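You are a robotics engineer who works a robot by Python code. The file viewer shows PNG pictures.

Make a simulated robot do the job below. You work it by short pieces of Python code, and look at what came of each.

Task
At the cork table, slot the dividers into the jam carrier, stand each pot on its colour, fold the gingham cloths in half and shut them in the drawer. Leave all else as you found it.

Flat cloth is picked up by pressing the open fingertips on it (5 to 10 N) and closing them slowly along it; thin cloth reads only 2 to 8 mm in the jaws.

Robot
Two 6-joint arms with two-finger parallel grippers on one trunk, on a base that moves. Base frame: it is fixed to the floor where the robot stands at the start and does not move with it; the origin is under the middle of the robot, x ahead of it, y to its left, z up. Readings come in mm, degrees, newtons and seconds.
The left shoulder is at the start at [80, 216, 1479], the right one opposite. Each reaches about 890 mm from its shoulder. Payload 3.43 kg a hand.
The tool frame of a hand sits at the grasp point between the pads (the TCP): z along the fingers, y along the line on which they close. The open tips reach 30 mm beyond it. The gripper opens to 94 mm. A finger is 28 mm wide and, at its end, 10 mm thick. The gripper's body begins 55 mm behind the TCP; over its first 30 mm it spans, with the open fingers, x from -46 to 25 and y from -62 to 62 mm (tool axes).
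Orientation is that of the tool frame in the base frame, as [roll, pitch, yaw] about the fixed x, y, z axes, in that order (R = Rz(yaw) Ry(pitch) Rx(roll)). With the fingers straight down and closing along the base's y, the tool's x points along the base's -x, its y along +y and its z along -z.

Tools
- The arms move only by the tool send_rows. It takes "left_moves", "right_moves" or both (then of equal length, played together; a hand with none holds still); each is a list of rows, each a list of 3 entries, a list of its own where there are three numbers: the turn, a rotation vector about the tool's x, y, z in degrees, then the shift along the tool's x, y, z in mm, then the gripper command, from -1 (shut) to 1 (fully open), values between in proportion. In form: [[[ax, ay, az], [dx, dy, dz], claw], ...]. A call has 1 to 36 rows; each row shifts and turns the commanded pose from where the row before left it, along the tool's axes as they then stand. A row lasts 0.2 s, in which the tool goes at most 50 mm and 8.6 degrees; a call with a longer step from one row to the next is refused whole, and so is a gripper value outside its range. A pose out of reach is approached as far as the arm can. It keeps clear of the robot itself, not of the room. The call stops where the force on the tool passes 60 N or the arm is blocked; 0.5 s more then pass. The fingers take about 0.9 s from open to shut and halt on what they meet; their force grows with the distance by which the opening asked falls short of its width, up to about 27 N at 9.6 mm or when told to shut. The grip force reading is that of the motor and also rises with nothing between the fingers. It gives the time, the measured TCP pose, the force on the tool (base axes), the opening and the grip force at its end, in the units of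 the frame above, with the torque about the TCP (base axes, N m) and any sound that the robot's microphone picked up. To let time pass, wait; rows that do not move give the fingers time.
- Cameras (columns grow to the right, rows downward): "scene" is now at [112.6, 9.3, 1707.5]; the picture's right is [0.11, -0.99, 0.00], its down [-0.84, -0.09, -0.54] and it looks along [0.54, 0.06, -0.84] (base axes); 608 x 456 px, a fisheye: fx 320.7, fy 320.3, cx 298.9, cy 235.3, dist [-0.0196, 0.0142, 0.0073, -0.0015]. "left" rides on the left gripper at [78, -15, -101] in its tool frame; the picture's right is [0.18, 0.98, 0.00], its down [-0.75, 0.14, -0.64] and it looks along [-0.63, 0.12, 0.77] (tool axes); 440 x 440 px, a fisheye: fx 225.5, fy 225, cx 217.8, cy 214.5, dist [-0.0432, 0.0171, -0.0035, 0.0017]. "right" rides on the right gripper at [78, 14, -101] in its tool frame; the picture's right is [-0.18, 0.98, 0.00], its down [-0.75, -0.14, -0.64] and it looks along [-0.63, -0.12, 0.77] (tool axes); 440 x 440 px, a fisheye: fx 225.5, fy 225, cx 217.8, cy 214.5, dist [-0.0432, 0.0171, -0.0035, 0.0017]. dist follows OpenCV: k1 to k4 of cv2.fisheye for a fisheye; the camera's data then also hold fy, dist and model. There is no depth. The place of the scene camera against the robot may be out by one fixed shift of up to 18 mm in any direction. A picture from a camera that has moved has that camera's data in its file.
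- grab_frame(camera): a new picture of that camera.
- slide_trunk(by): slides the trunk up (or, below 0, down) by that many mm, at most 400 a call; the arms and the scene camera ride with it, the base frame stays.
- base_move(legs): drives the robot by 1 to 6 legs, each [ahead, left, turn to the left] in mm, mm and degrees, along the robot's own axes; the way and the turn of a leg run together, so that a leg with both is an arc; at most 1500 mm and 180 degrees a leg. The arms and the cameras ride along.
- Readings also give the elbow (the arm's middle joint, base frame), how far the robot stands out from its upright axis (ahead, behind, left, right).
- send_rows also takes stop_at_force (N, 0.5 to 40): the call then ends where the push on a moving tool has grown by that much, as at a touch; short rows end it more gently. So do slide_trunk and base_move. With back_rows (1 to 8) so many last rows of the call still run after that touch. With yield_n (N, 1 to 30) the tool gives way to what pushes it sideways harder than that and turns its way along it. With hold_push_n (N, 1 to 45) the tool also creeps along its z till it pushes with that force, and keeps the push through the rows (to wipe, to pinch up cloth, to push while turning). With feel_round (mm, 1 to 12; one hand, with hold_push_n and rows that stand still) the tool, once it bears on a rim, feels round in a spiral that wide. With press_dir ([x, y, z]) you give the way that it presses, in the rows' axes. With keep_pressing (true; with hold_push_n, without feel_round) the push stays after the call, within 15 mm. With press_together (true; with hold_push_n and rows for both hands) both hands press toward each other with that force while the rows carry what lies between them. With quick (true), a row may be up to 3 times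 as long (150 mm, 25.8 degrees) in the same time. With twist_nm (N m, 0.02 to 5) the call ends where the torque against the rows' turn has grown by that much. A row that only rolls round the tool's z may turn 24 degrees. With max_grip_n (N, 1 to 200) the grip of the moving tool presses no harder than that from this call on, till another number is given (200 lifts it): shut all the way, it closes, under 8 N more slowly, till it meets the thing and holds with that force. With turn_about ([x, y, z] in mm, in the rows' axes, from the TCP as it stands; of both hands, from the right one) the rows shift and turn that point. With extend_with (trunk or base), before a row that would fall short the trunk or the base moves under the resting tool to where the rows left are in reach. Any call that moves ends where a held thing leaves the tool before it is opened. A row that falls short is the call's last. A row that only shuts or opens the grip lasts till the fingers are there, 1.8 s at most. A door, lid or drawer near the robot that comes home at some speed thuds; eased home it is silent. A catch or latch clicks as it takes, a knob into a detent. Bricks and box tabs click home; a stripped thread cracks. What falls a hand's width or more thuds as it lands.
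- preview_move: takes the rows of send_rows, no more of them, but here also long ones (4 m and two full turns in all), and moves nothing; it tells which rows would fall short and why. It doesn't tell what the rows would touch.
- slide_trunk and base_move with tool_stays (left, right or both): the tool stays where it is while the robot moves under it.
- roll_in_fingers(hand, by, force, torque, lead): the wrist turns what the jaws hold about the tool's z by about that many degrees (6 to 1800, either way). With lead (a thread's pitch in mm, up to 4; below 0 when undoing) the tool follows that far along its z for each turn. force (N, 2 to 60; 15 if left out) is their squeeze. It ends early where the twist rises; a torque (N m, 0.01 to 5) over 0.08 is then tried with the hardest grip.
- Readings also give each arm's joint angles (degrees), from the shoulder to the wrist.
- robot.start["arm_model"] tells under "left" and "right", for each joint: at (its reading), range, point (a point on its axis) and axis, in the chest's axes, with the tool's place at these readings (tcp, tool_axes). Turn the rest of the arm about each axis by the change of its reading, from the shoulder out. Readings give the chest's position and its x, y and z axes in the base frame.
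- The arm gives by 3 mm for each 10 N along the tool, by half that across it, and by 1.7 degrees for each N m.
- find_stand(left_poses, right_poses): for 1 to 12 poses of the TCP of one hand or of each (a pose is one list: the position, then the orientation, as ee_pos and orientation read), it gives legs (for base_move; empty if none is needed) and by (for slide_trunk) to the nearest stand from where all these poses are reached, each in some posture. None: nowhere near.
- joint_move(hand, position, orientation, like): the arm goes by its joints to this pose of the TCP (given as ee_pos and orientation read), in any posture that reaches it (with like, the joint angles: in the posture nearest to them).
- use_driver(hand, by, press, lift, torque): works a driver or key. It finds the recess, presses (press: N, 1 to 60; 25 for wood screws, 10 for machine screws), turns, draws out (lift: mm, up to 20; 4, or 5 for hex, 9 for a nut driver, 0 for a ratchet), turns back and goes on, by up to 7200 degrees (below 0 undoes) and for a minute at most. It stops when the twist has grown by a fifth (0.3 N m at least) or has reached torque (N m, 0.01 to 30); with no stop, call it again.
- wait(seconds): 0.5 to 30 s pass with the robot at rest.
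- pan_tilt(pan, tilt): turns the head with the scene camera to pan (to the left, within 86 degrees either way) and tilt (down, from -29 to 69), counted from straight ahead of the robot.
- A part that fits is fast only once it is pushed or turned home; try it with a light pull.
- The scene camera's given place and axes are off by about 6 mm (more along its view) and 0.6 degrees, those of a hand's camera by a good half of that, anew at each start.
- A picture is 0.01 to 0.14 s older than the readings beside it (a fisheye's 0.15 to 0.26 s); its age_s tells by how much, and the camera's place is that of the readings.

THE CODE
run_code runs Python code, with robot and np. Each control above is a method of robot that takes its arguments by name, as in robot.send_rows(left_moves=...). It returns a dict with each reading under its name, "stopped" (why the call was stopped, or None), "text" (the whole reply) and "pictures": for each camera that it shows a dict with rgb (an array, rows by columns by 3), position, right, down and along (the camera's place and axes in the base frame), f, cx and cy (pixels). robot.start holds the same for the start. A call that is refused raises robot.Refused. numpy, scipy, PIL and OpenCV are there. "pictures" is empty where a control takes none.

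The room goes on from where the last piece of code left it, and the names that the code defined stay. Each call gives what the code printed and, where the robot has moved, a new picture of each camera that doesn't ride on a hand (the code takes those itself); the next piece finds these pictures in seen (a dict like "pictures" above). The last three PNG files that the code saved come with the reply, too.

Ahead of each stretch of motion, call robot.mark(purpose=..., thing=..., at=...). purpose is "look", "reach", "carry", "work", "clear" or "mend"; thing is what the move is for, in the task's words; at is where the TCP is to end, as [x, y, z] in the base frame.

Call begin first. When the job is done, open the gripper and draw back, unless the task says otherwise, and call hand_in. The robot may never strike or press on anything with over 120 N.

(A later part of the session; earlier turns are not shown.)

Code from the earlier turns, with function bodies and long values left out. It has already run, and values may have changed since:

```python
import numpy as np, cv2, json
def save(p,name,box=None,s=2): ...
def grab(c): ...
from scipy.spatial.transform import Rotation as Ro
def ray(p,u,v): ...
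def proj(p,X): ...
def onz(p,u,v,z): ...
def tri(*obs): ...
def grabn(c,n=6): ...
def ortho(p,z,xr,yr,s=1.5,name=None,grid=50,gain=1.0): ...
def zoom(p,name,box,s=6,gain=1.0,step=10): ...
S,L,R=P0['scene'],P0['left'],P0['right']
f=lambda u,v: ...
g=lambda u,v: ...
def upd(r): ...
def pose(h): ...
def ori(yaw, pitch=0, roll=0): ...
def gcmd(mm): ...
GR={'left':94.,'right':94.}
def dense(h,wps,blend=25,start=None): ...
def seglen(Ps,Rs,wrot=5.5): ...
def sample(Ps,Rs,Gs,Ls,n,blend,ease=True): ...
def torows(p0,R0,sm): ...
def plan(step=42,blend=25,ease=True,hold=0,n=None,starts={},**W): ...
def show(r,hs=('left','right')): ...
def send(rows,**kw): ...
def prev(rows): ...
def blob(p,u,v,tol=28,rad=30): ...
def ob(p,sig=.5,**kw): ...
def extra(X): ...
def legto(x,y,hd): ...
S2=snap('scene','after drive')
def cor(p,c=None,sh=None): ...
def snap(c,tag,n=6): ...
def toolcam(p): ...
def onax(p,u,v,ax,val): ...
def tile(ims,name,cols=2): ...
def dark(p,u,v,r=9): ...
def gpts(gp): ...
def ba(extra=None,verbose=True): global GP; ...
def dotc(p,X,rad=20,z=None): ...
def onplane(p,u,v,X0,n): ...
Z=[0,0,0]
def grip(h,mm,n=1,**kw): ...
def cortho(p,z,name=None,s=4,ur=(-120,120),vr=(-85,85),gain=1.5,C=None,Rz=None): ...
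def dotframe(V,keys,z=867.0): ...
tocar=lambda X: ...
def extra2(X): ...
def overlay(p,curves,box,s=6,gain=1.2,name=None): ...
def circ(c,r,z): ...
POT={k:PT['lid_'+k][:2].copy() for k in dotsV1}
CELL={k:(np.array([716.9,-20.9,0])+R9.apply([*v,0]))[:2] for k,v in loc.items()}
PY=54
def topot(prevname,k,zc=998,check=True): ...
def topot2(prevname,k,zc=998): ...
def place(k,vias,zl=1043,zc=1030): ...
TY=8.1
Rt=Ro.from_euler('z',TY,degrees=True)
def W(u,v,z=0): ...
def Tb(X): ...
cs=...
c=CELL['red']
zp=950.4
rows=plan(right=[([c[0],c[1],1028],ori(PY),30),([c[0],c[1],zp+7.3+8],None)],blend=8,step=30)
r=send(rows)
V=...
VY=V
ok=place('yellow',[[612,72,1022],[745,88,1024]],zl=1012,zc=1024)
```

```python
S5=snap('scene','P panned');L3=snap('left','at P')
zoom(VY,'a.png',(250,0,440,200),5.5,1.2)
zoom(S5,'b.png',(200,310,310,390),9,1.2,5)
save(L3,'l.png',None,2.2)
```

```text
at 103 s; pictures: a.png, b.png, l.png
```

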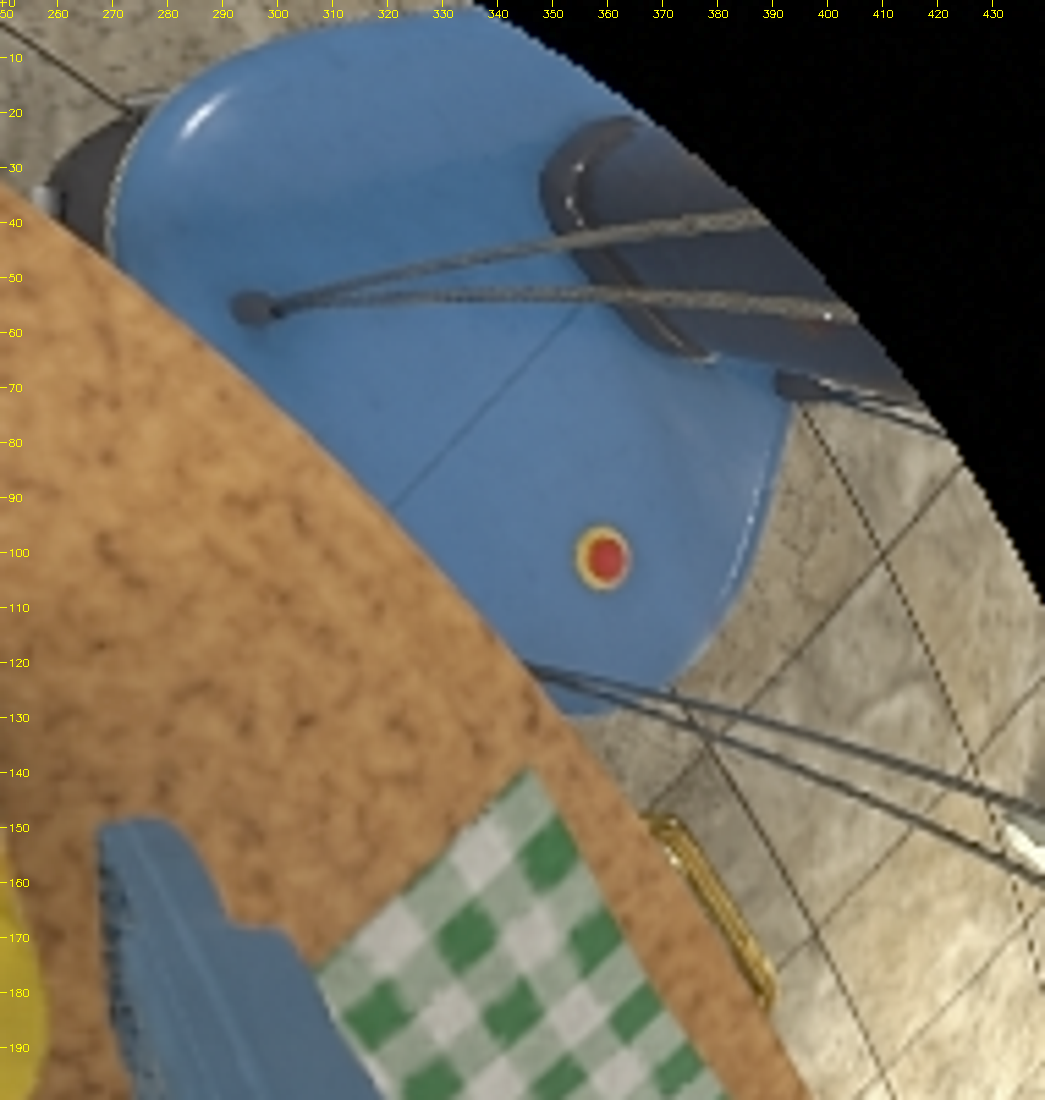

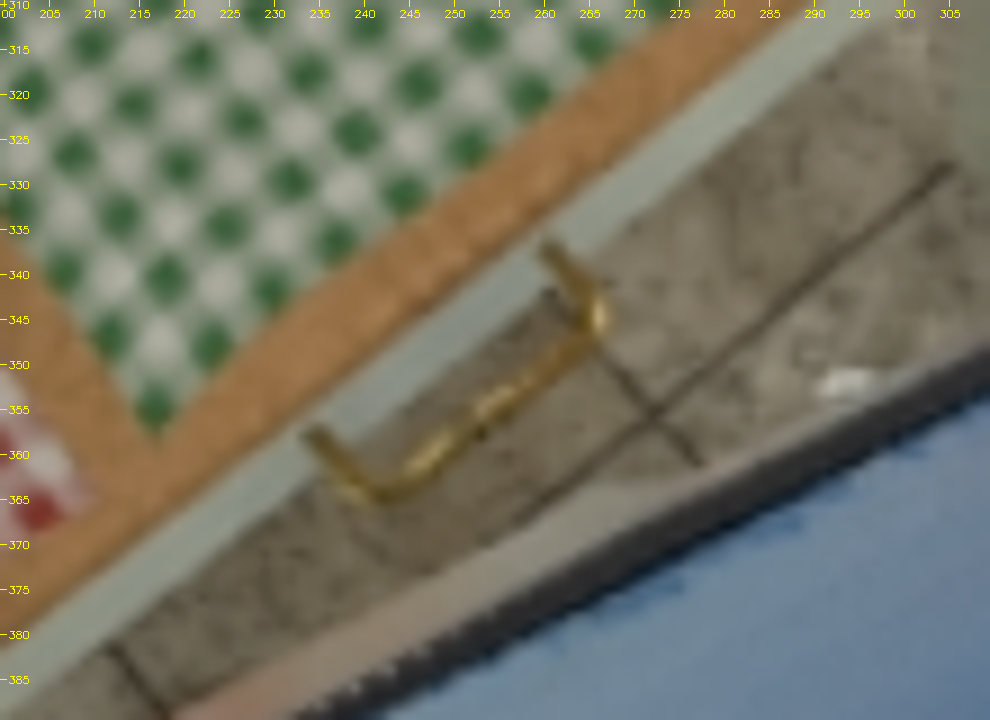

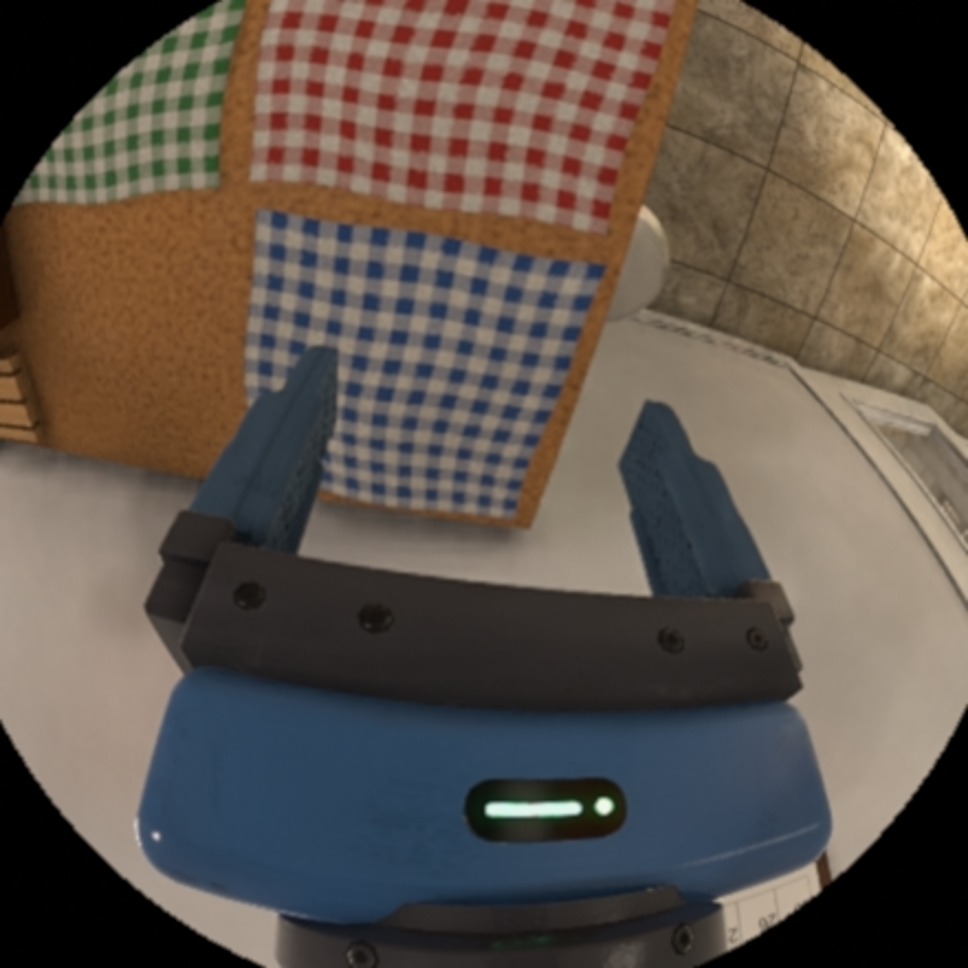

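```python
Sc,Rc_,S2c,S5c,VYc=cor(S),cor(R),cor(S2),cor(S5),cor(VY)
for n,obs in dict(postR=[(Sc,264.7,306.5),(Rc_,417.8,96),(S5c,260,336.3),(S2c,369,397)],postL=[(Sc,232.8,306.8),(S5c,233.8,357.3),(S2c,342.8,376)],
                  cornR=[(Sc,264.7,317),(Rc_,418.5,79),(S5c,267,345.5),(S2c,362.5,407),(VYc,371.5,148)],cornL=[(Sc,232.5,317.8),(S5c,240.5,366),(S2c,335,386),(VYc,390,181)]).items():
    X,e=tri(*obs);print(n,Tb(X),e)
def tortho(p,z,name=None,s=1.6,ur=(-60,600),vr=(-400,420),gain=1.0,grid=50):
    q=cor(p);t=dict(q);t['position']=Tb(q['position'])
    for k in('right','down','along'): t[k]=Rt.inv().apply(q[k])
    return ortho(t,z,ur,vr,s,name,grid=grid,gain=gain)
tortho(S5,861.5,'a.png',1.3);tortho(L,861.5,'b.png',1.3);tortho(L3,861.5,'c.png',1.3)
Bp=np.array([111,199.5,0]);Rp=Ro.from_euler('z',8.5,degrees=True)
for z in (250,290,330): print('anchors',z,Rp.inv().apply(onz(VYc,296,55.5,z)-Bp),Rp.inv().apply(onz(VYc,394,69.5,z)-Bp),onz(Sc,278.5,388,z),onz(Rc_,303.5,15,z))
```

```text
postR [ 15.8 -50.1 764.6] [array([ 0.3, -0.3]), array([-0.,  0.]), array([-0.3, -0.3]), array([-0.7,  0.5])]
postL [ 18.9  50.3 757. ] [array([ 0.4, -0.5]), array([-0.1, -1. ]), array([-1.7,  0.5])]
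cornR [-19.8 -50.6 769. ] [array([ 0.1, -0.3]), array([ 0.5, -0.4]), array([ 0.3, -1.1]), array([-1.5,  0.3]), array([-0.8,  0.2])]
cornL [-18.5  49.5 764.5] [array([-0.1, -1. ]), array([ 0.8, -0.7]), array([-1.6,  0.3]), array([-0.2, -0.1])]
anchors 250 [ 144.3 -152.7  250. ] [-169.5  182.7  250. ] [230.3 113.7 250. ] [223.4 122.3 250. ]
anchors 290 [ 153.6 -162.7  290. ] [-144.6  155.9  290. ] [226.9 110.8 290. ] [230.6 106.2 290. ]
anchors 330 [ 162.8 -172.8  330. ] [-119.7  129.1  330. ] [223.6 107.9 330. ] [237.9  90.2 330. ]
at 103 s; pictures: a.png, b.png, c.png
```

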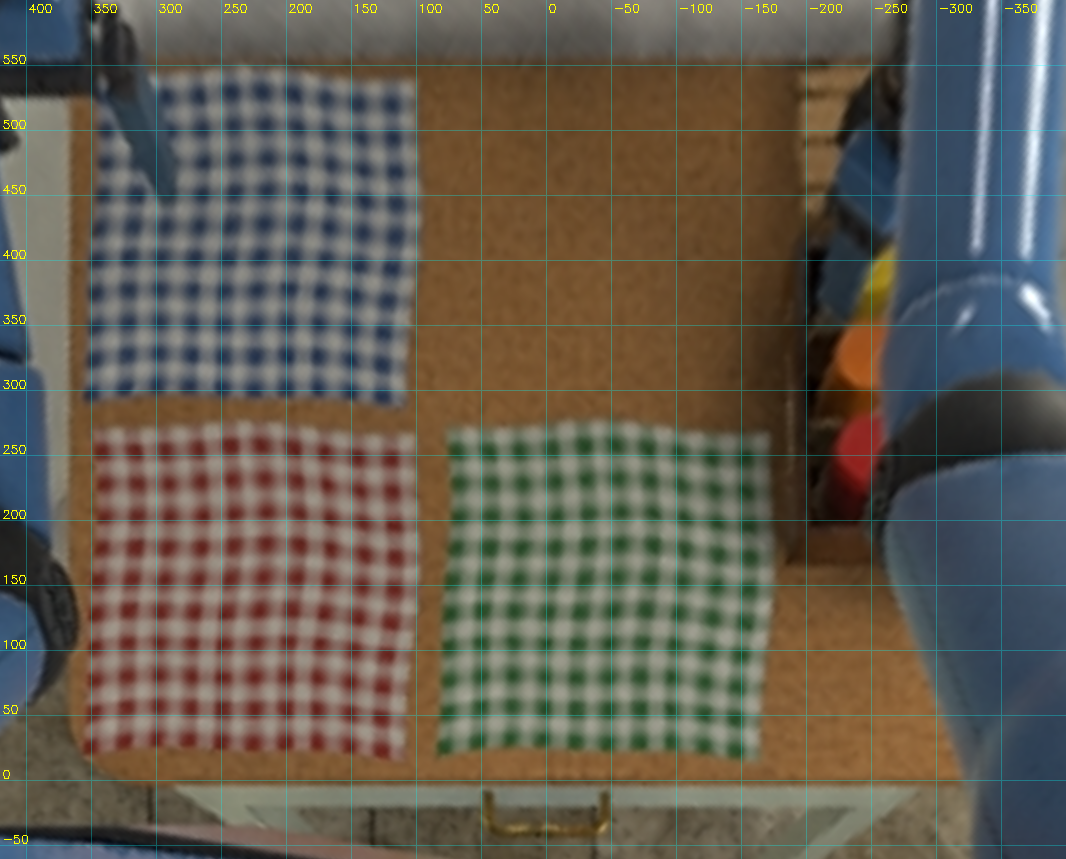

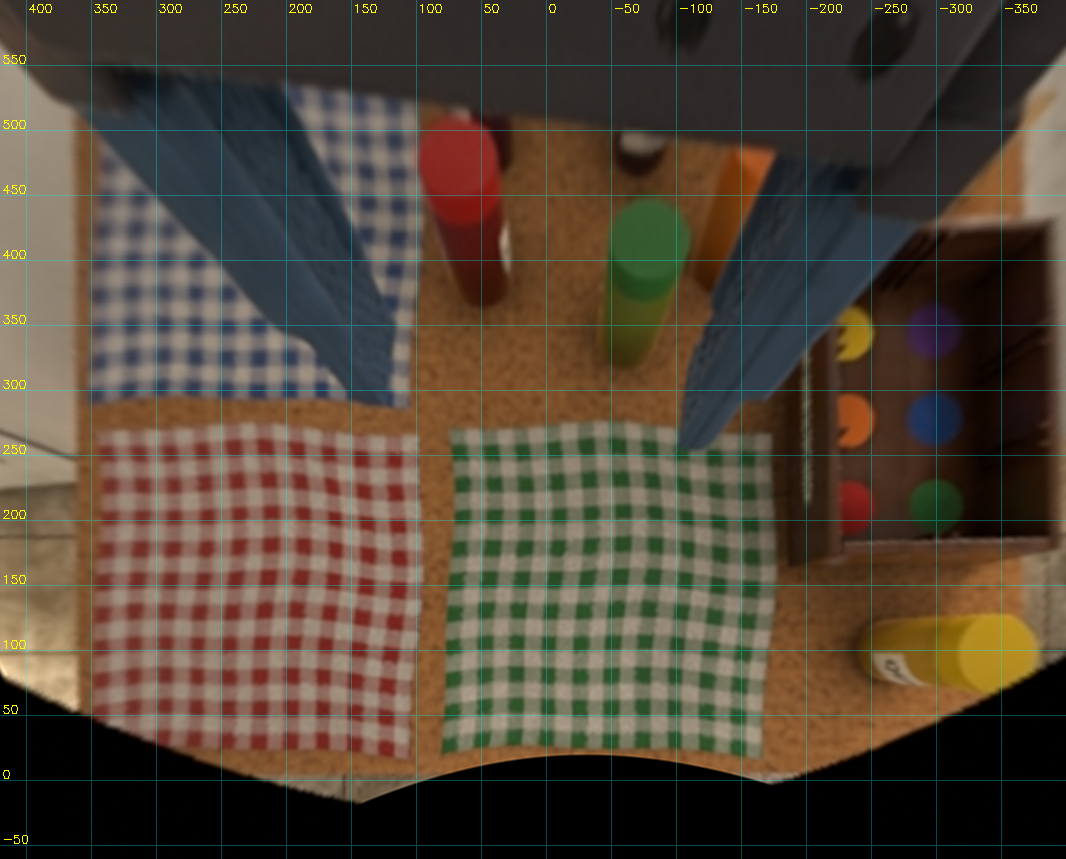

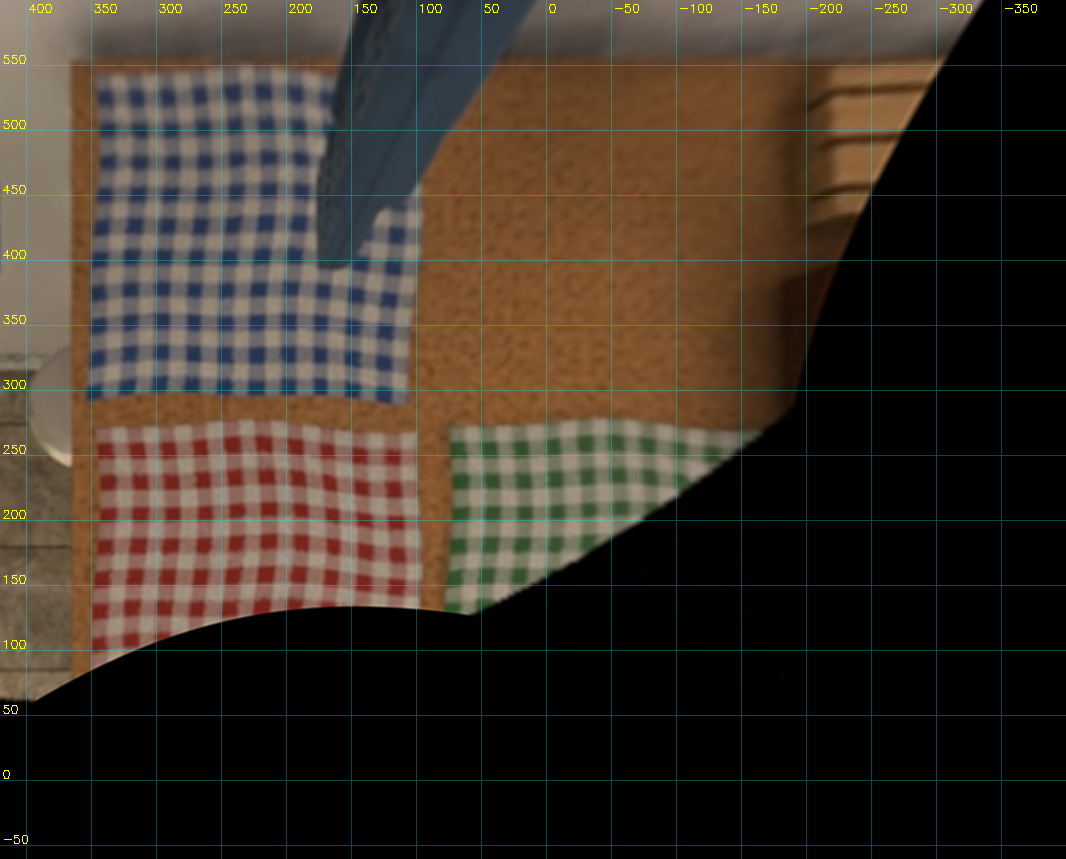

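```python
def onerow(h,wps):
    p,Rr=pose(h);return torows(p,Rr,[(np.array(w[0],float),w[1],GR[h]) for w in wps])
def rob(x,y,z): return Bp+Rp.apply([x,y,z])
for x,y,z in [(200,100,700),(160,90,750),(130,90,800),(100,90,850),(60,90,850)]:
    t=robot.preview_move(left_moves=onerow('left',[(rob(330,150,950),ori(8.5)),(rob(x,y,z),ori(8.5))]))['text'];print((x,y,z),t[:150])
def E(Rr): return list(Rr.as_euler('xyz',degrees=True))
def hand_ori(h,lean=0):
    return Ro.from_rotvec(np.radians(-lean)*Rt.apply([0,1,0]))*ori(TY+(90 if h=='right' else -90))
HP=35
print(hand_ori('right',HP).apply([0,0,1]),hand_ori('right',HP).apply([0,1,0]))
rp=[[*W(-28,0,778),*E(hand_ori('right',HP))],[*W(-258,0,778),*E(hand_ori('right',HP))],[*W(147,-126,890),*E(hand_ori('right'))],[*W(147,145,890),*E(hand_ori('right'))],[*W(-175,-200,880),*E(hand_ori('right'))],[*W(-55,-200,750),*E(hand_ori('right'))]]
lp=[[*W(147,34,890),*E(hand_ori('left'))],[*W(147,305,890),*E(hand_ori('left'))],[*W(-175,-40,880),*E(hand_ori('left'))],[*W(-55,-40,750),*E(hand_ori('left'))]]
print(robot.find_stand(left_poses=[list(map(float,p)) for p in lp],right_poses=[list(map(float,p)) for p in rp])['text'])
```

```text
(200, 100, 700) every row is in reach
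(160, 90, 750) left hand would fall short: row 2 (row 2: the arm would meet the robot's body; short by 60.0 mm and 0.0 degrees; no clear posture reaches the last pos
(130, 90, 800) left hand would fall short: row 2 (row 2: the arm would meet the robot's body; short by 87.0 mm and 0.0 degrees; no clear posture reaches the last pos
(100, 90, 850) left hand would fall short: row 2 (row 2: the arm would meet the robot's body; short by 110.0 mm and 0.0 degrees; no clear posture reaches the last po
(60, 90, 850) left hand would fall short: row 2 (row 2: the arm would meet the robot's body; short by 150.0 mm and 0.0 degrees; no clear posture reaches the last po
[ 0.6  0.1 -0.8] [-0.8 -0.1 -0.6]
legs: None
by: None
at 103 s; pictures: scene
```

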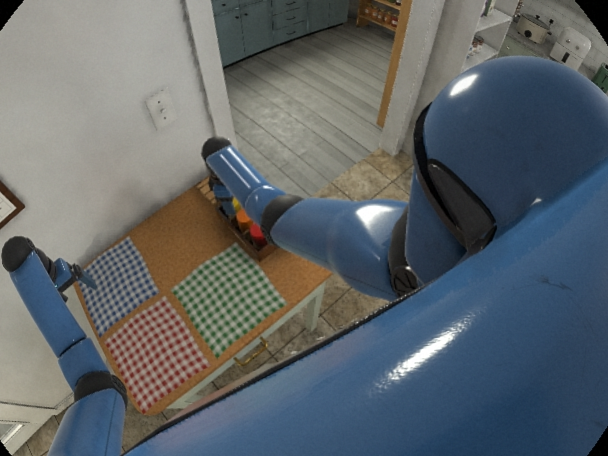

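```python
import re
def probe(h,start,end,Rr):
    t=robot.preview_move(**{h+'_moves':onerow(h,[(rob(*start),Rr),(rob(*end),Rr)])})['text']
    m=re.search(r'row (\d): ([^;]*); short by ([\d.]+) mm and ([\d.]+)',t)
    if not m: return t[:40]
    d=np.array(end,float)-start;d/=np.linalg.norm(d)
    return m.group(1),m.group(2)[-22:],np.array(end)-float(m.group(3))*d,m.group(4)
for z in (680,760,860,960):
    for y in (0,90,170):
        print('L',z,y,probe('left',(300,y+20,z+20),(20,y,z),hand_ori('left')))
for z in (760,860):
    for y in (-90,-216,-300):
        print('R',z,y,probe('right',(330,y,z),(20,y,z),hand_ori('right')))
for y in (-90,-160,-216):
    print('R pitched',y,probe('right',(430,y,880),(100,y,880),hand_ori('right',35)))
```

```text
L 680 0 ('2', " meet the robot's body", array([186.2,  11.9, 691.9]), '0.0')
L 680 90 ('2', " meet the robot's body", array([155.3,  99.7, 689.7]), '0.0')
L 680 170 ('2', '(1 is at the shoulder)', array([ 65.8, 173.3, 683.3]), '0.0')
L 760 0 ('2', " meet the robot's body", array([186.2,  11.9, 771.9]), '0.0')
L 760 90 ('2', " meet the robot's body", array([155.3,  99.7, 769.7]), '0.0')
L 760 170 ('2', '(1 is at the shoulder)', array([ 65.8, 173.3, 763.3]), '0.0')
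L 860 0 ('2', " meet the robot's body", array([186.2,  11.9, 871.9]), '0.0')
L 860 90 ('2', " meet the robot's body", array([155.3,  99.7, 869.7]), '0.0')
L 860 170 ('2', '(1 is at the shoulder)', array([ 65.8, 173.3, 863.3]), '0.0')
L 960 0 ('2', " meet the robot's body", array([186.2,  11.9, 971.9]), '0.0')
L 960 90 ('2', " meet the robot's body", array([155.3,  99.7, 969.7]), '0.0')
L 960 170 ('2', '(1 is at the shoulder)', array([ 65.8, 173.3, 963.3]), '0.0')
R 760 -90 ('2', " meet the robot's body", array([146., -90., 760.]), '0.0')
R 760 -216 every row is in reach
R 760 -300 ('2', " meet the robot's body", array([ 236., -300.,  760.]), '0.0')
R 860 -90 ('2', " meet the robot's body", array([146., -90., 860.]), '0.0')
R 860 -216 ('2', " meet the robot's body", array([  81., -216.,  860.]), '0.0')
R 860 -300 ('2', " meet the robot's body", array([ 266., -300.,  860.]), '0.0')
R pitched -90 ('2', " meet the robot's body", array([264., -90., 880.]), '0.0')
R pitched -160 ('2', '(1 is at the shoulder)', array([ 179., -160.,  880.]), '0.0')
R pitched -216 ('2', 'pose from this posture', array([ 202., -216.,  880.]), '0.0')
at 103 s; pictures: scene
```

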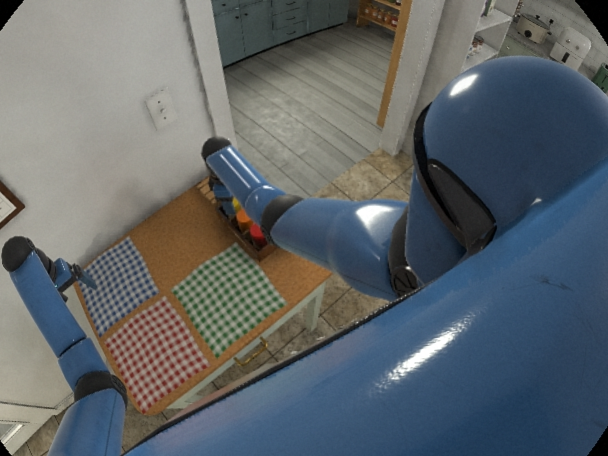

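```python
p,_=pose('right')
robot.mark(purpose='clear',thing='yellow pot',at=[p[0],p[1],1005])
r=grip('right',56)
r=send(plan(right=[([p[0],p[1],1005],None,56)],step=20))
VP=snap('right','pots done',3);save(VP,'p.png',None,2)
b=W(-475,62);leg=legto(b[0],b[1],TY);print(leg)
robot.mark(purpose='reach',thing='drawer handle',at=list(W(-30,-22,779)))
r=upd(robot.base_move(legs=[leg]));show(r);print(Tb([*r['robot x, y, heading'][:2],0]))
r=upd(robot.pan_tilt(pan=0,tilt=62))
S6=snap('scene','at A')
```

```text
right pos [776.5, 20.8, 958.4] ori [179.9, 0.1, -125.9] F [0.8, -0.4, 2.4] T [0.06, -0.09, 0.26] gap 55.7 gf 0.1 q [6.1, 36.3, 0.0, 47.6, 0.1, -83.9, -51.8]
t 104.2 stopped None chest [109.8, 199.2, 1503.8] base [111.0, 199.5, 8.5] []
  >> right joints allow a turn about the tool's z of: [220.0, -120.0]
right pos [776.9, 21.3, 1004.1] ori [179.9, 0.1, -125.9] F [0.4, -1.1, 1.3] T [0.11, -0.05, 0.03] gap 55.7 gf 0.0 q [6.1, 34.9, 0.0, 58.5, 0.1, -93.4, -51.7]
t 105.6 stopped None chest [109.9, 199.3, 1503.8] base [111.0, 199.5, 8.5] []
  >> right joints allow a turn about the tool's z of: [220.0, -120.0]
[-181.10842848938123, 19.299640509475857, -0.40000000000000036]
left pos [485.6, 498.4, 1095.6] ori [180.0, 0.1, -171.8] F [0.1, -0.7, -0.6] T [0.07, 0.07, 0.09] gap 93.9 gf 0.1 q [0.8, 29.7, 0.0, 83.8, 0.0, -113.4, -0.8]
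right pos [592.3, 11.1, 1005.5] ori [-180.0, 0.1, -126.1] F [0.5, -2.1, 1.7] T [0.28, -0.24, 0.26] gap 55.7 gf 0.0 q [6.1, 34.9, 0.0, 58.4, 0.1, -93.4, -51.7]
t 107.7 stopped None chest [-74.8, 192.2, 1503.8] base [-76.3, 196.8, 8.4] []
[-479.6   67.1    0. ]
at 109 s; pictures: scene, p.png
```

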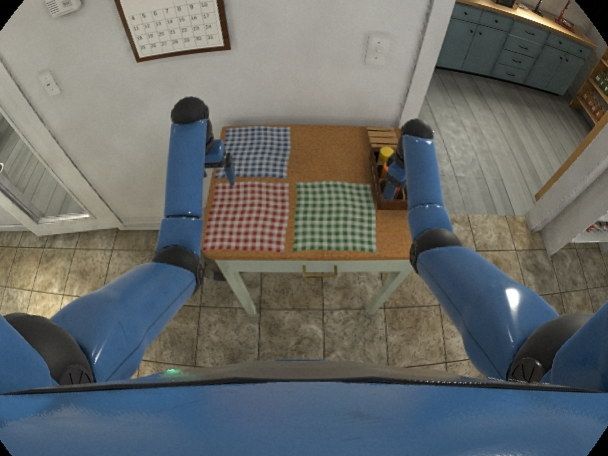

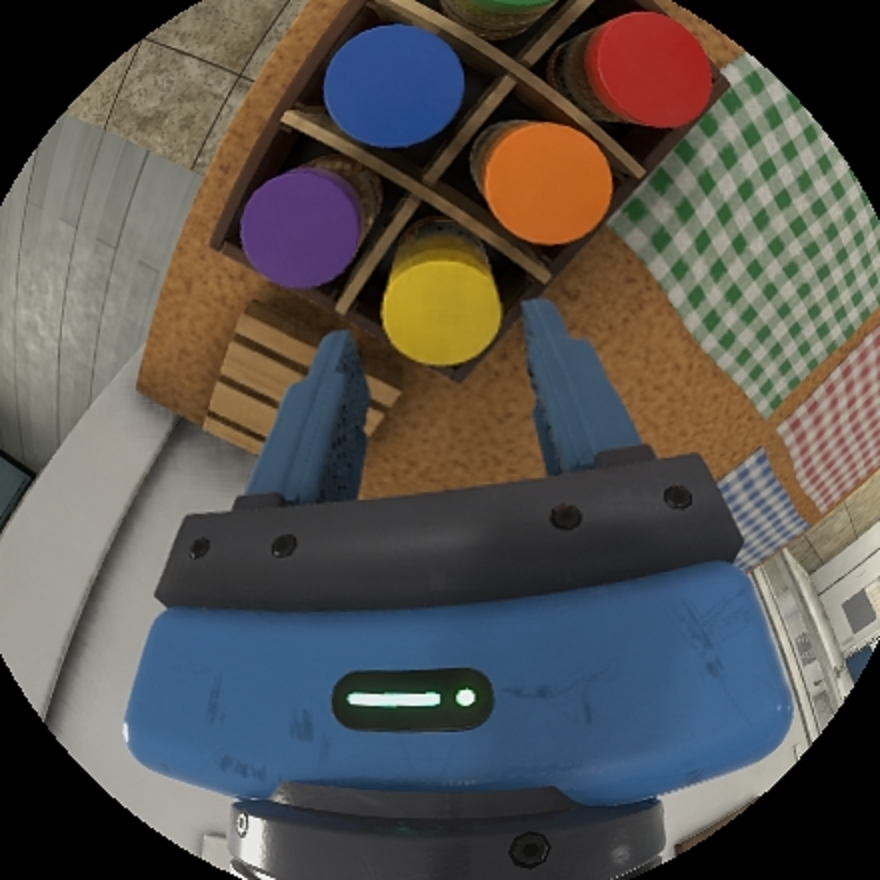

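```python
def sidelean(Rr,a):
    for s in (1,-1):
        Q=Rr*Ro.from_euler('y',s*a,degrees=True)
        if Rt.inv().apply(Q.apply([0,0,1]))[1]*a>=0: return Q
RH=sidelean(hand_ori('right',40),20);zh=RH.apply([0,0,1]);print(Rt.inv().apply(zh))
bar=W(-19,-15,766);tg=bar-17*zh
for travel in (230,250,270):
    print(travel,robot.preview_move(right_moves=onerow('right',[(W(-60,-110,960),hand_ori('right',20)),(tg-55*zh,RH),(tg,RH),(tg+Rt.apply([-travel,0,0]),RH)]))['text'][:200])
rows=plan(right=[(W(-30,-120,965),hand_ori('right',12),40),(W(-85,-60,865),RH,28),(tg-50*zh,RH,28)],blend=40,step=42)
prev(rows);print(len(rows['right_moves']))
```

```text
[ 0.6  0.3 -0.7]
230 right hand would fall short: row 4 (row 4: the arm would meet the robot's body; short by 4.0 mm and 0.0 degrees; no clear posture reaches the last pose from here; it does with the base 71.0 mm ahead a
250 right hand would fall short: row 4 (row 4: the arm would meet the robot's body; short by 23.0 mm and 0.0 degrees; no clear posture reaches the last pose from here; it does with the base 71.0 mm ahead 
270 right hand would fall short: row 4 (row 4: the arm would meet the robot's body; short by 44.0 mm and 0.0 degrees; no clear posture reaches the last pose from here; it does with the base 71.0 mm ahead 
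every row is in reach
14
at 109 s; pictures: scene
```

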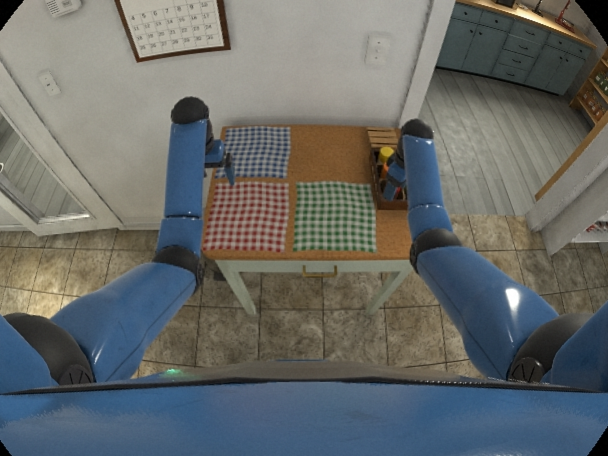

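```python
for pit,sl,vv in [(35,20,-25),(35,25,-25),(40,25,-25),(40,30,-25),(35,28,-20),(33,25,-22)]:
    RH=sidelean(hand_ori('right',pit),sl);zh=RH.apply([0,0,1]);bar=W(-19,vv,766);tg=bar-17*zh
    cs=np.array([[x,y,z] for x in(-46,25) for y in(-47,47) for z in(-55,-105)]);cw=np.array([Tb(tg+RH.apply(c)) for c in cs])
    tips=np.array([Tb(tg+RH.apply([x,y,30])) for x in(-13.5,13.5) for y in(-24,24)])
    print(pit,sl,vv,'body max u',cw[cw[:,0].argmax()],'tip max u %.1f'%tips[:,0].max(),robot.preview_move(right_moves=onerow('right',[(W(-60,-110,960),hand_ori('right',20)),(tg-55*zh,RH),(tg,RH),(tg+Rt.apply([-290,0,0]),RH)]))['text'][34:125])
```

```text
35 20 -25 body max u [-14.4 -73.1 841.4] tip max u 10.3  (row 4: the arm would meet the robot's body; short by 38.0 mm and 0.0 degrees; no clear po
35 25 -25 body max u [-11.9 -78.1 837.8] tip max u 10.7  (row 4: the arm can't take that pose from this posture; short by 79.0 mm and 0.0 degrees; 
40 25 -25 body max u [-18.1 -78.1 838.1] tip max u 10.6  (row 4: the arm can't take that pose from this posture; short by 35.0 mm and 0.0 degrees; 
40 30 -25 body max u [-15.  -82.7 834.4] tip max u 11.0  (row 4: joint 6 at its end (1 is at the shoulder); short by 79.0 mm and 0.0 degrees; no cl
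35 28 -20 body max u [-10.2 -75.9 835.4] tip max u 10.9  (row 4: the arm can't take that pose from this posture; short by 59.0 mm and 0.0 degrees; 
33 25 -22 body max u [ -9.4 -75.1 837.5] tip max u 10.7  (row 4: the arm can't take that pose from this posture; short by 68.0 mm and 0.0 degrees;
at 109 s; pictures: scene
```

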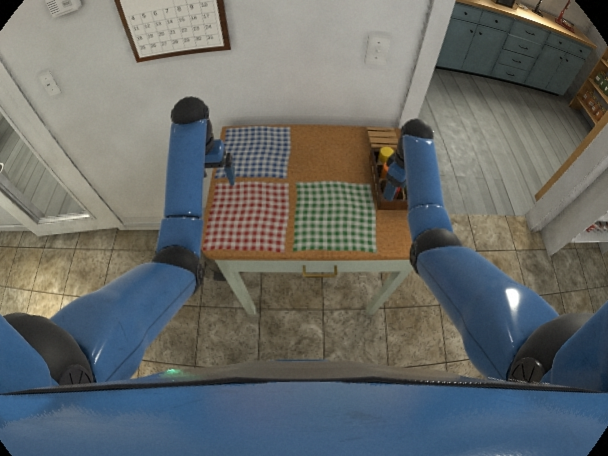

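```python
RH=sidelean(hand_ori('right',35),20);zh=RH.apply([0,0,1]);bar=W(-19,-23,766);tg=bar-17*zh
rows=plan(right=[(W(-30,-125,965),hand_ori('right',12),40),(W(-85,-65,865),RH,28),(tg-45*zh,RH,28)],blend=35,step=42)
prev(rows)
robot.mark(purpose='reach',thing='drawer handle',at=list(tg))
r=send(rows)
VH=snap('right','before handle',4)
hb=[np.array([W(17,-50,766),W(-19,-50,766),W(-19,50,766),W(17,50,766)])]
overlay(VH,hb,(0,0,440,440),2.4,1.1,'a.png');
```

```text
every row is in reach
right pos [362.6, 146.9, 813.8] ori [-143.3, 16.2, -70.1] F [-0.7, -1.1, 2.6] T [0.01, -0.31, 0.15] gap 27.7 gf 0.0 q [-9.5, -11.3, 0.0, 75.9, 29.1, -30.6, -107.7]
t 112.5 stopped None chest [-72.1, 192.4, 1503.8] base [-75.9, 196.9, 8.4] []
  >> right joints allow a turn about the tool's z of: [280.0, -60.0]
at 112 s; pictures: scene, a.png
```

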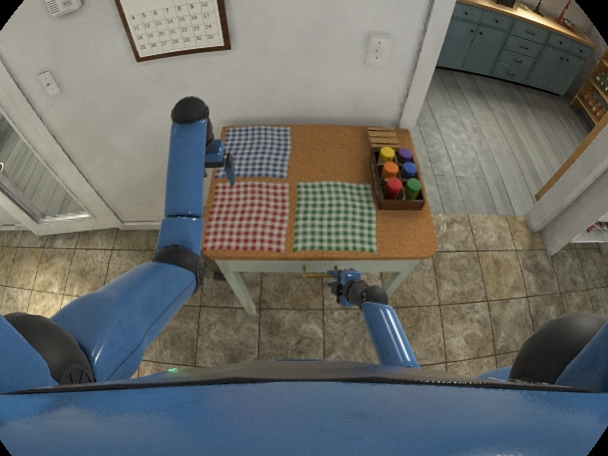

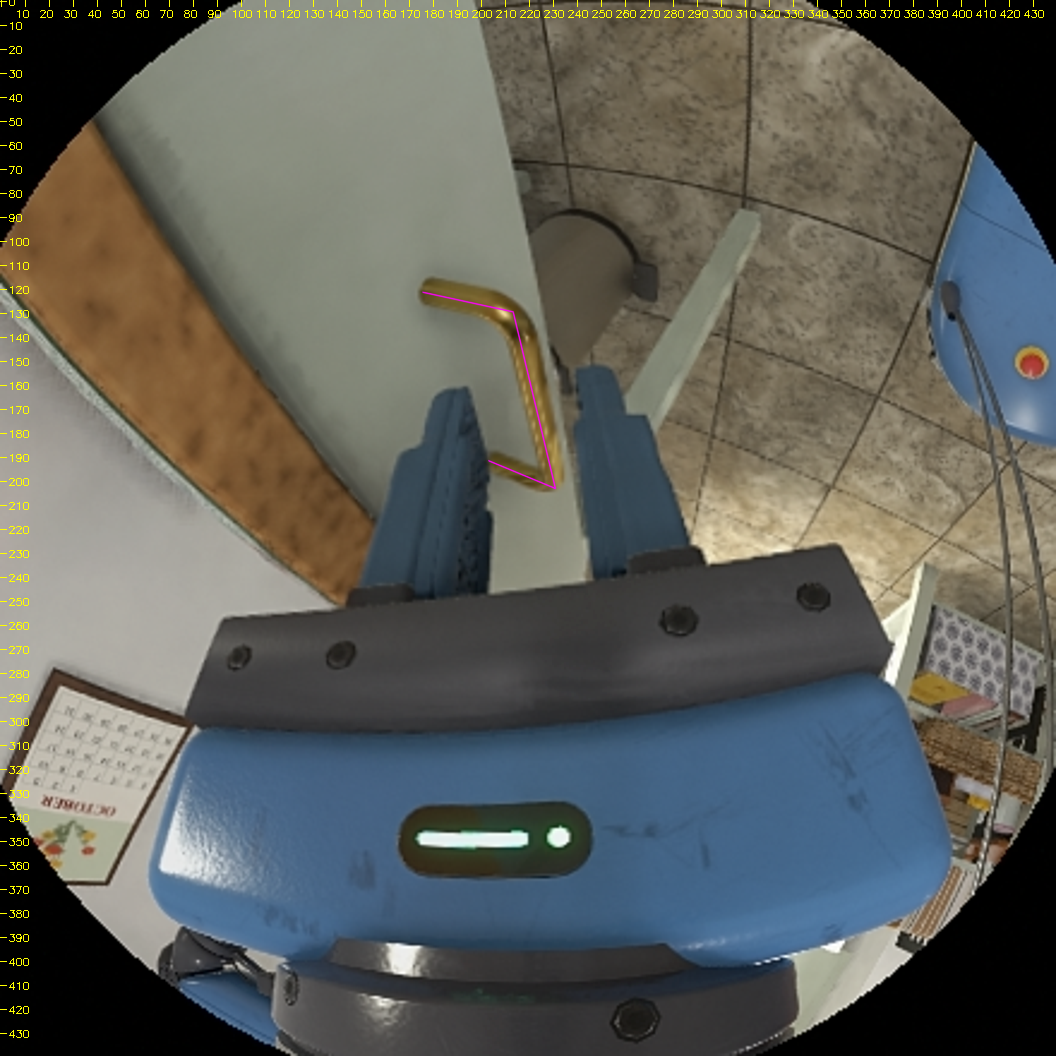

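```python
bar=W(-20.3,-23,765.5);tg=bar-17*zh
r=send(plan(right=[(tg,RH,28)],step=14),stop_at_force=10)
if r['stopped'] is None:
    r=grip('right',0)
    if 4<r['right_finger_gap']<14:
        p,Rr=pose('right');H0=p.copy()
        robot.mark(purpose='work',thing='drawer',at=list(p+Rt.apply([-235,0,0])))
        r=send(plan(right=[(p+Rt.apply([-180,0,0]),Rr,0)],step=20),yield_n=10)
        print(Tb(pose('right')[0])-Tb(H0))
S7=snap('scene','drawer 180');zoom(S7,'a.png',(190,220,450,380),4.2,1.2)
V=snap('right','drawer 180',3);save(V,'r.png',None,2)
```

```text
right pos [382.7, 164.9, 778.8] ori [-143.4, 16.2, -70.1] F [0.6, -1.0, 2.7] T [0.02, -0.08, 0.19] gap 27.7 gf 0.1 q [-11.9, -3.6, 0.0, 60.9, 34.3, -23.2, -112.1]
t 114.8 stopped None chest [-71.5, 192.5, 1503.8] base [-75.9, 196.9, 8.4] []
  >> right joints allow a turn about the tool's z of: [280.0, -60.0]
right pos [384.4, 165.2, 779.5] ori [-143.2, 16.0, -69.9] F [3.4, -1.0, 5.1] T [-0.14, -0.12, 0.27] gap 9.8 gf 27.4 q [-11.9, -3.5, 0.0, 60.9, 34.2, -23.2, -112.3]
t 115.7 stopped None chest [-71.3, 192.5, 1503.8] base [-75.8, 196.9, 8.4] []
  >> right joints allow a turn about the tool's z of: [280.0, -60.0]
right pos [209.7, 141.1, 779.8] ori [-143.0, 15.7, -69.9] F [11.1, 0.5, 2.7] T [-0.38, 0.02, 0.08] gap 9.8 gf 26.9 q [-35.4, -26.7, 0.0, 78.4, -11.3, -12.2, -51.1]
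t 118.3 stopped None chest [-70.0, 192.8, 1503.8] base [-75.9, 196.9, 8.4] []
  >> right joints allow a turn about the tool's z of: [220.0, -130.0]
[-176.4    0.8    0.3]
at 118 s; pictures: scene, a.png, r.png
```

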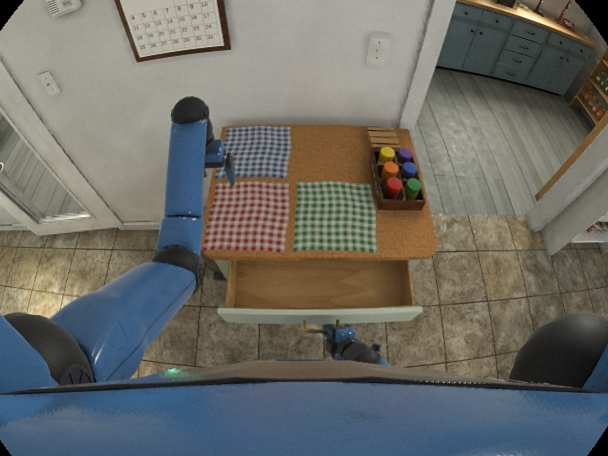

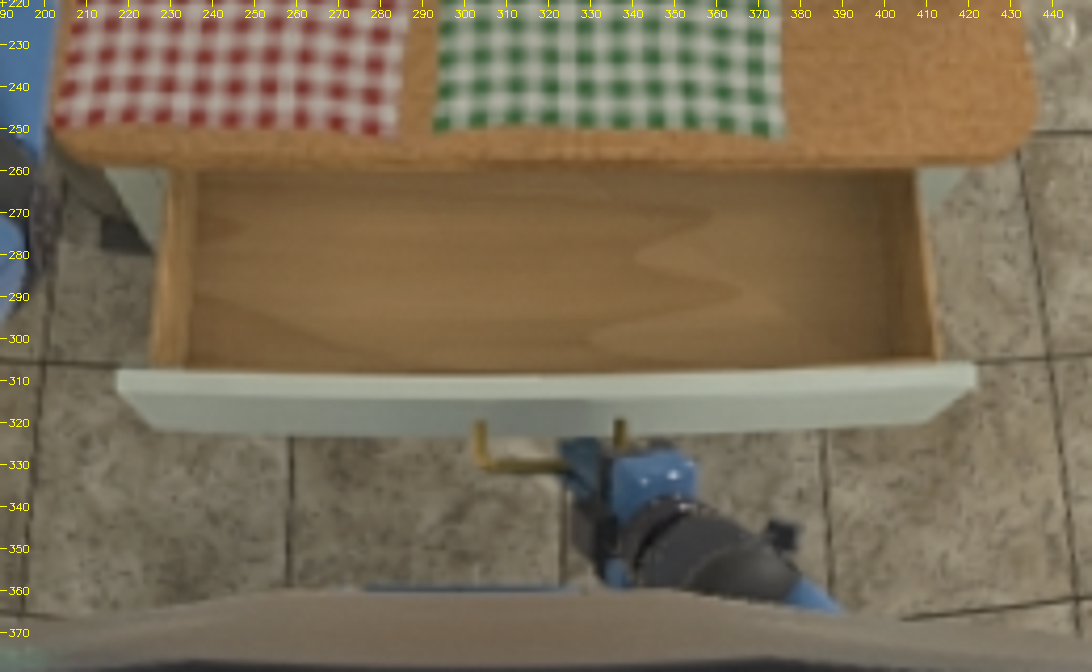

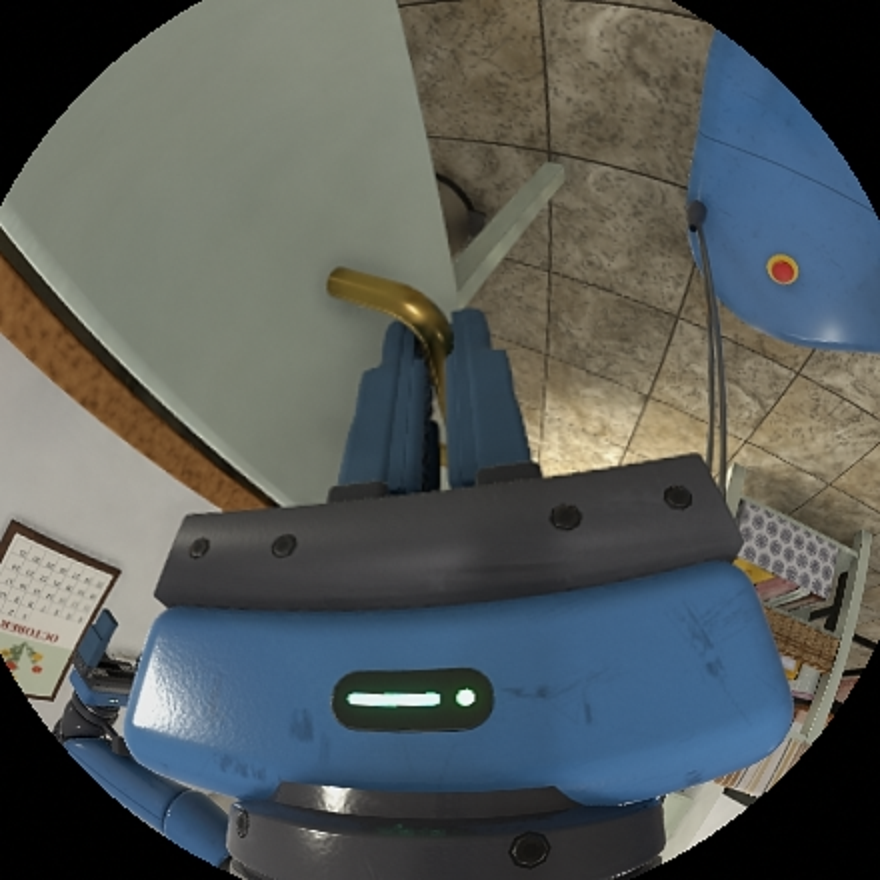

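```python
def tcam(p):
    q=cor(p);t=dict(q);t['position']=Tb(q['position'])
    for k in('right','down','along'): t[k]=Rt.inv().apply(q[k])
    return t
T7=tcam(S7)
print('handle posts',onax(T7,303.7,319.7,2,765.5),onax(T7,337,319.5,2,765.5))
uf=onax(T7,303.7,319.7,2,765.5)[0]
for uv in [(300,313),(300,323),(217.3,311.7),(422,311)]: print(uv,onax(T7,*uv,0,uf))
zt=onax(T7,300,313,0,uf)[2]
for uv in [(300,308),(217.3,307.3),(422,306)]: print('inner top',uv,onax(T7,*uv,2,zt))
zoom(S7,'a.png',(205,250,255,330),10,1.2,5);zoom(S7,'b.png',(385,250,435,330),10,1.2,5)
for z in (800,815,830): print(z,'side tops',onax(T7,225.3,304,2,z),onax(T7,228.5,304,2,z),onax(T7,411,303,2,z),onax(T7,414,303,2,z))
for z in (710,725,740,755): print(z,'floor edges',onax(T7,234.3,300,2,z),onax(T7,402.8,300,2,z))
```

```text
handle posts [-159.8   50.1  765.5] [-160.2  -49.5  765.5]
(300, 313) [-159.8   61.3  849.9]
(300, 323) [-159.8   60.9  717.8]
(217.3, 311.7) [-159.8  293.6  842.8]
(422, 311) [-159.8 -297.6  827.8]
inner top (300, 308) [-145.5   61.4  849.9]
inner top (217.3, 307.3) [-148.7  292.7  849.9]
inner top (422, 306) [-150.1 -290.3  849.9]
800 side tops [-124.5  282.3  800. ] [-124.1  272.5  800. ] [-125.7 -275.7  800. ] [-126.2 -285.6  800. ]
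815 side tops [-128.6  278.7  815. ] [-128.2  269.1  815. ] [-129.8 -270.   815. ] [-130.3 -279.8  815. ]
830 side tops [-132.7  275.1  830. ] [-132.3  265.6  830. ] [-133.8 -264.4  830. ] [-134.3 -274.   830. ]
710 floor edges [-85.3 274.8 710. ] [ -89.5 -281.2  710. ]
725 floor edges [-89.6 271.7 725. ] [ -93.7 -276.   725. ]
740 floor edges [-93.9 268.5 740. ] [ -98.  -270.8  740. ]
755 floor edges [-98.2 265.3 755. ] [-102.2 -265.6  755. ]
at 118 s; pictures: a.png, b.png
```

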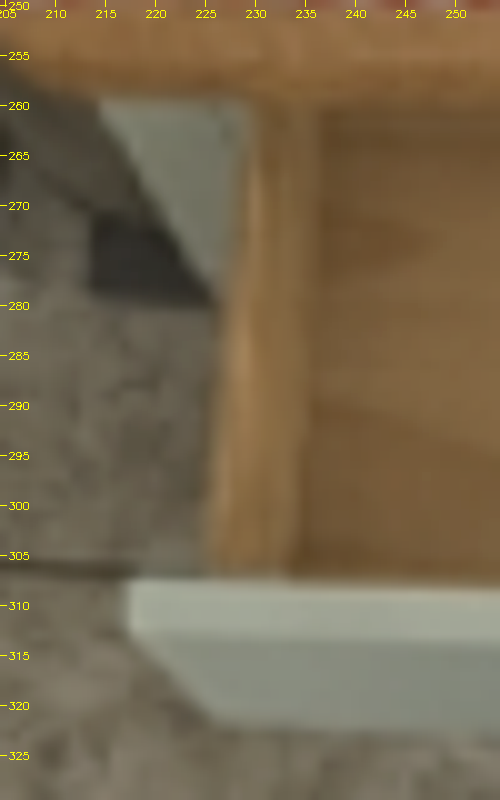

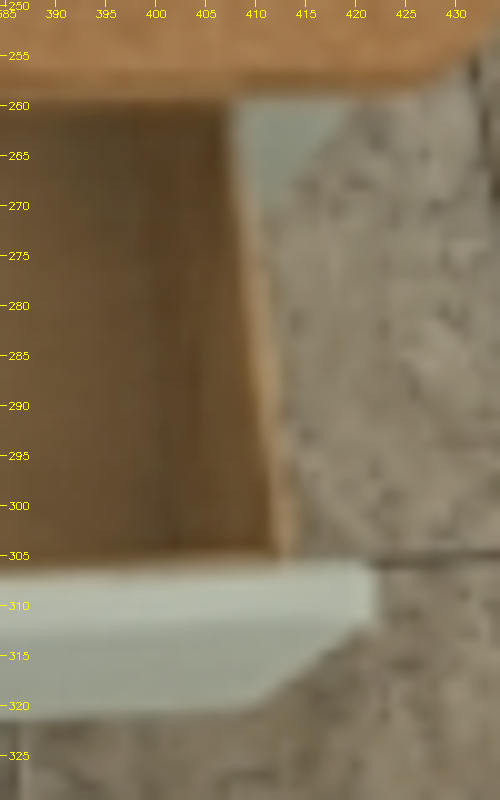

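```python
p,Rr=pose('right')
rows=plan(right=[(p+Rt.apply([-63,0,0]),Rr,0)],step=16)
prev(rows)
robot.mark(purpose='work',thing='drawer',at=list(p+Rt.apply([-63,0,0])))
r=send(rows,stop_at_force=20)
print(Tb(pose('right')[0])-Tb(H0))
```

```text
every row is in reach
right pos [144.9, 132.2, 779.7] ori [-143.2, 15.6, -70.0] F [11.7, 1.2, 5.2] T [-0.29, -0.15, 0.05] gap 9.8 gf 26.9 q [-76.6, -31.2, 0.0, 80.1, -58.0, -32.2, 26.1]
t 121.2 stopped None chest [-70.1, 192.8, 1503.8] base [-75.9, 196.9, 8.4] []
  >> right joints allow a turn about the tool's z of: [70.0, -200.0]
[-241.8    1.1    0.2]
at 121 s; pictures: scene
```

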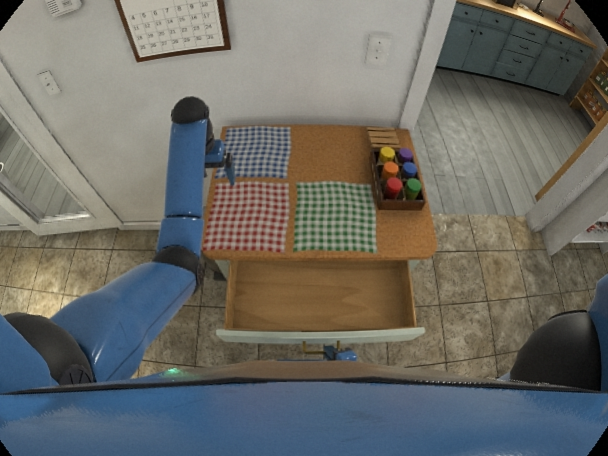

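```python
p,Rr=pose('right')
RR,RL=hand_ori('right'),hand_ori('left')
R1=sidelean(hand_ori('right',28),16);R2=sidelean(hand_ori('right',10),6)
GR['right']=30
pl,Rl=pose('left')
wr=[(p-22*zh,R1,30),(W(-262,-60,885),R2,36),(W(-150,-110,975),RR,50),(W(146,-128.5,1022),RR,50)]
wl=[(pl,Rl,94),(pl,Rl,94),(W(135,200,1070),ori(TY-35),75),(W(147.5,31.5,1022),RL,50)]
rows=plan(right=wr,left=wl,blend=12,step=40)
prev(rows);print(len(rows['right_moves']),Tb(pl))
GR['right']=0
```

```text
every row is in reach
19 [ 122.7  286.4 1093.6]
at 121 s; pictures: scene
```

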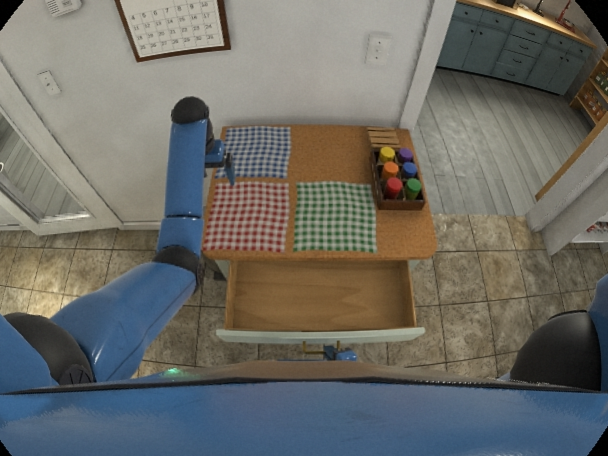

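```python
DR=242.
def boxes():
    o=16.5-DR
    return dict(front=([o,-297,700],[o+16,297,832]),sideL=([o,270,725],[30,281,816]),sideR=([o,-281,725],[30,-270,816]),top=([0,-368,835],[555,368,860.5]),
                floor=([o,-281,720],[400,281,738]),bar=([o-42,-50,760.5],[o-32,50,770.5]),postR=([o-40,-55,760.5],[o,-45,770.5]),postL=([o-40,45,760.5],[o,55,770.5]),carrier=([165,-340,860],[385,-185,947]))
def hpts(h,g_):
    P_=[]
    for s in(1,-1):
        for z in(30,22,14,5,-10,-30,-55):
            for x in(-13.5,0,13.5):
                for t in(0,10 if z>10 else 15): P_.append([x,s*(g_/2+t),z])
    w=max(47,g_/2+15)
    for z in(-55,-70,-85,-105):
        for x in(-46,-10,25):
            for y in(-w,0,w): P_.append([x,y,z])
    cy=14 if h=='right' else -15
    for x in(62,95):
        for y in(-16,16):
            for z in(-85,-125): P_.append([x,cy+y,z])
    return np.array(P_)
def clear(rows,skip=(),starts={}):
    for k,rs in rows.items():
        h=k[:-6];p,Rr=starts.get(h) or pose(h);best={}
        for i,(a,d,c) in enumerate(rs):
            for fr in(.33,.67,1):
                pp=p+Rr.apply(np.array(d)*fr);Q=Rr*Ro.from_rotvec(np.radians(a)*fr)
                X=Tb(pp+Q.apply(hpts(h,(c+1)*47)))
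                for n,(lo,hi) in boxes().items():
                    e=np.maximum(np.array(lo)-X,X-np.array(hi));dd=np.where(e.max(1)<0,e.max(1),np.linalg.norm(np.maximum(e,0),axis=1)).min()
                    if n not in skip and dd<best.get(n,(40,))[0]: best[n]=(round(float(dd),1),i+1)
            p,Rr=pp,Q
        print(h,best)
clear(rows)
```

```text
right {'front': (5.9, 1), 'floor': (28.3, 1), 'bar': (5.9, 1), 'postR': (6.7, 2)}
left {}
at 121 s; pictures: none, as the robot has not moved
```

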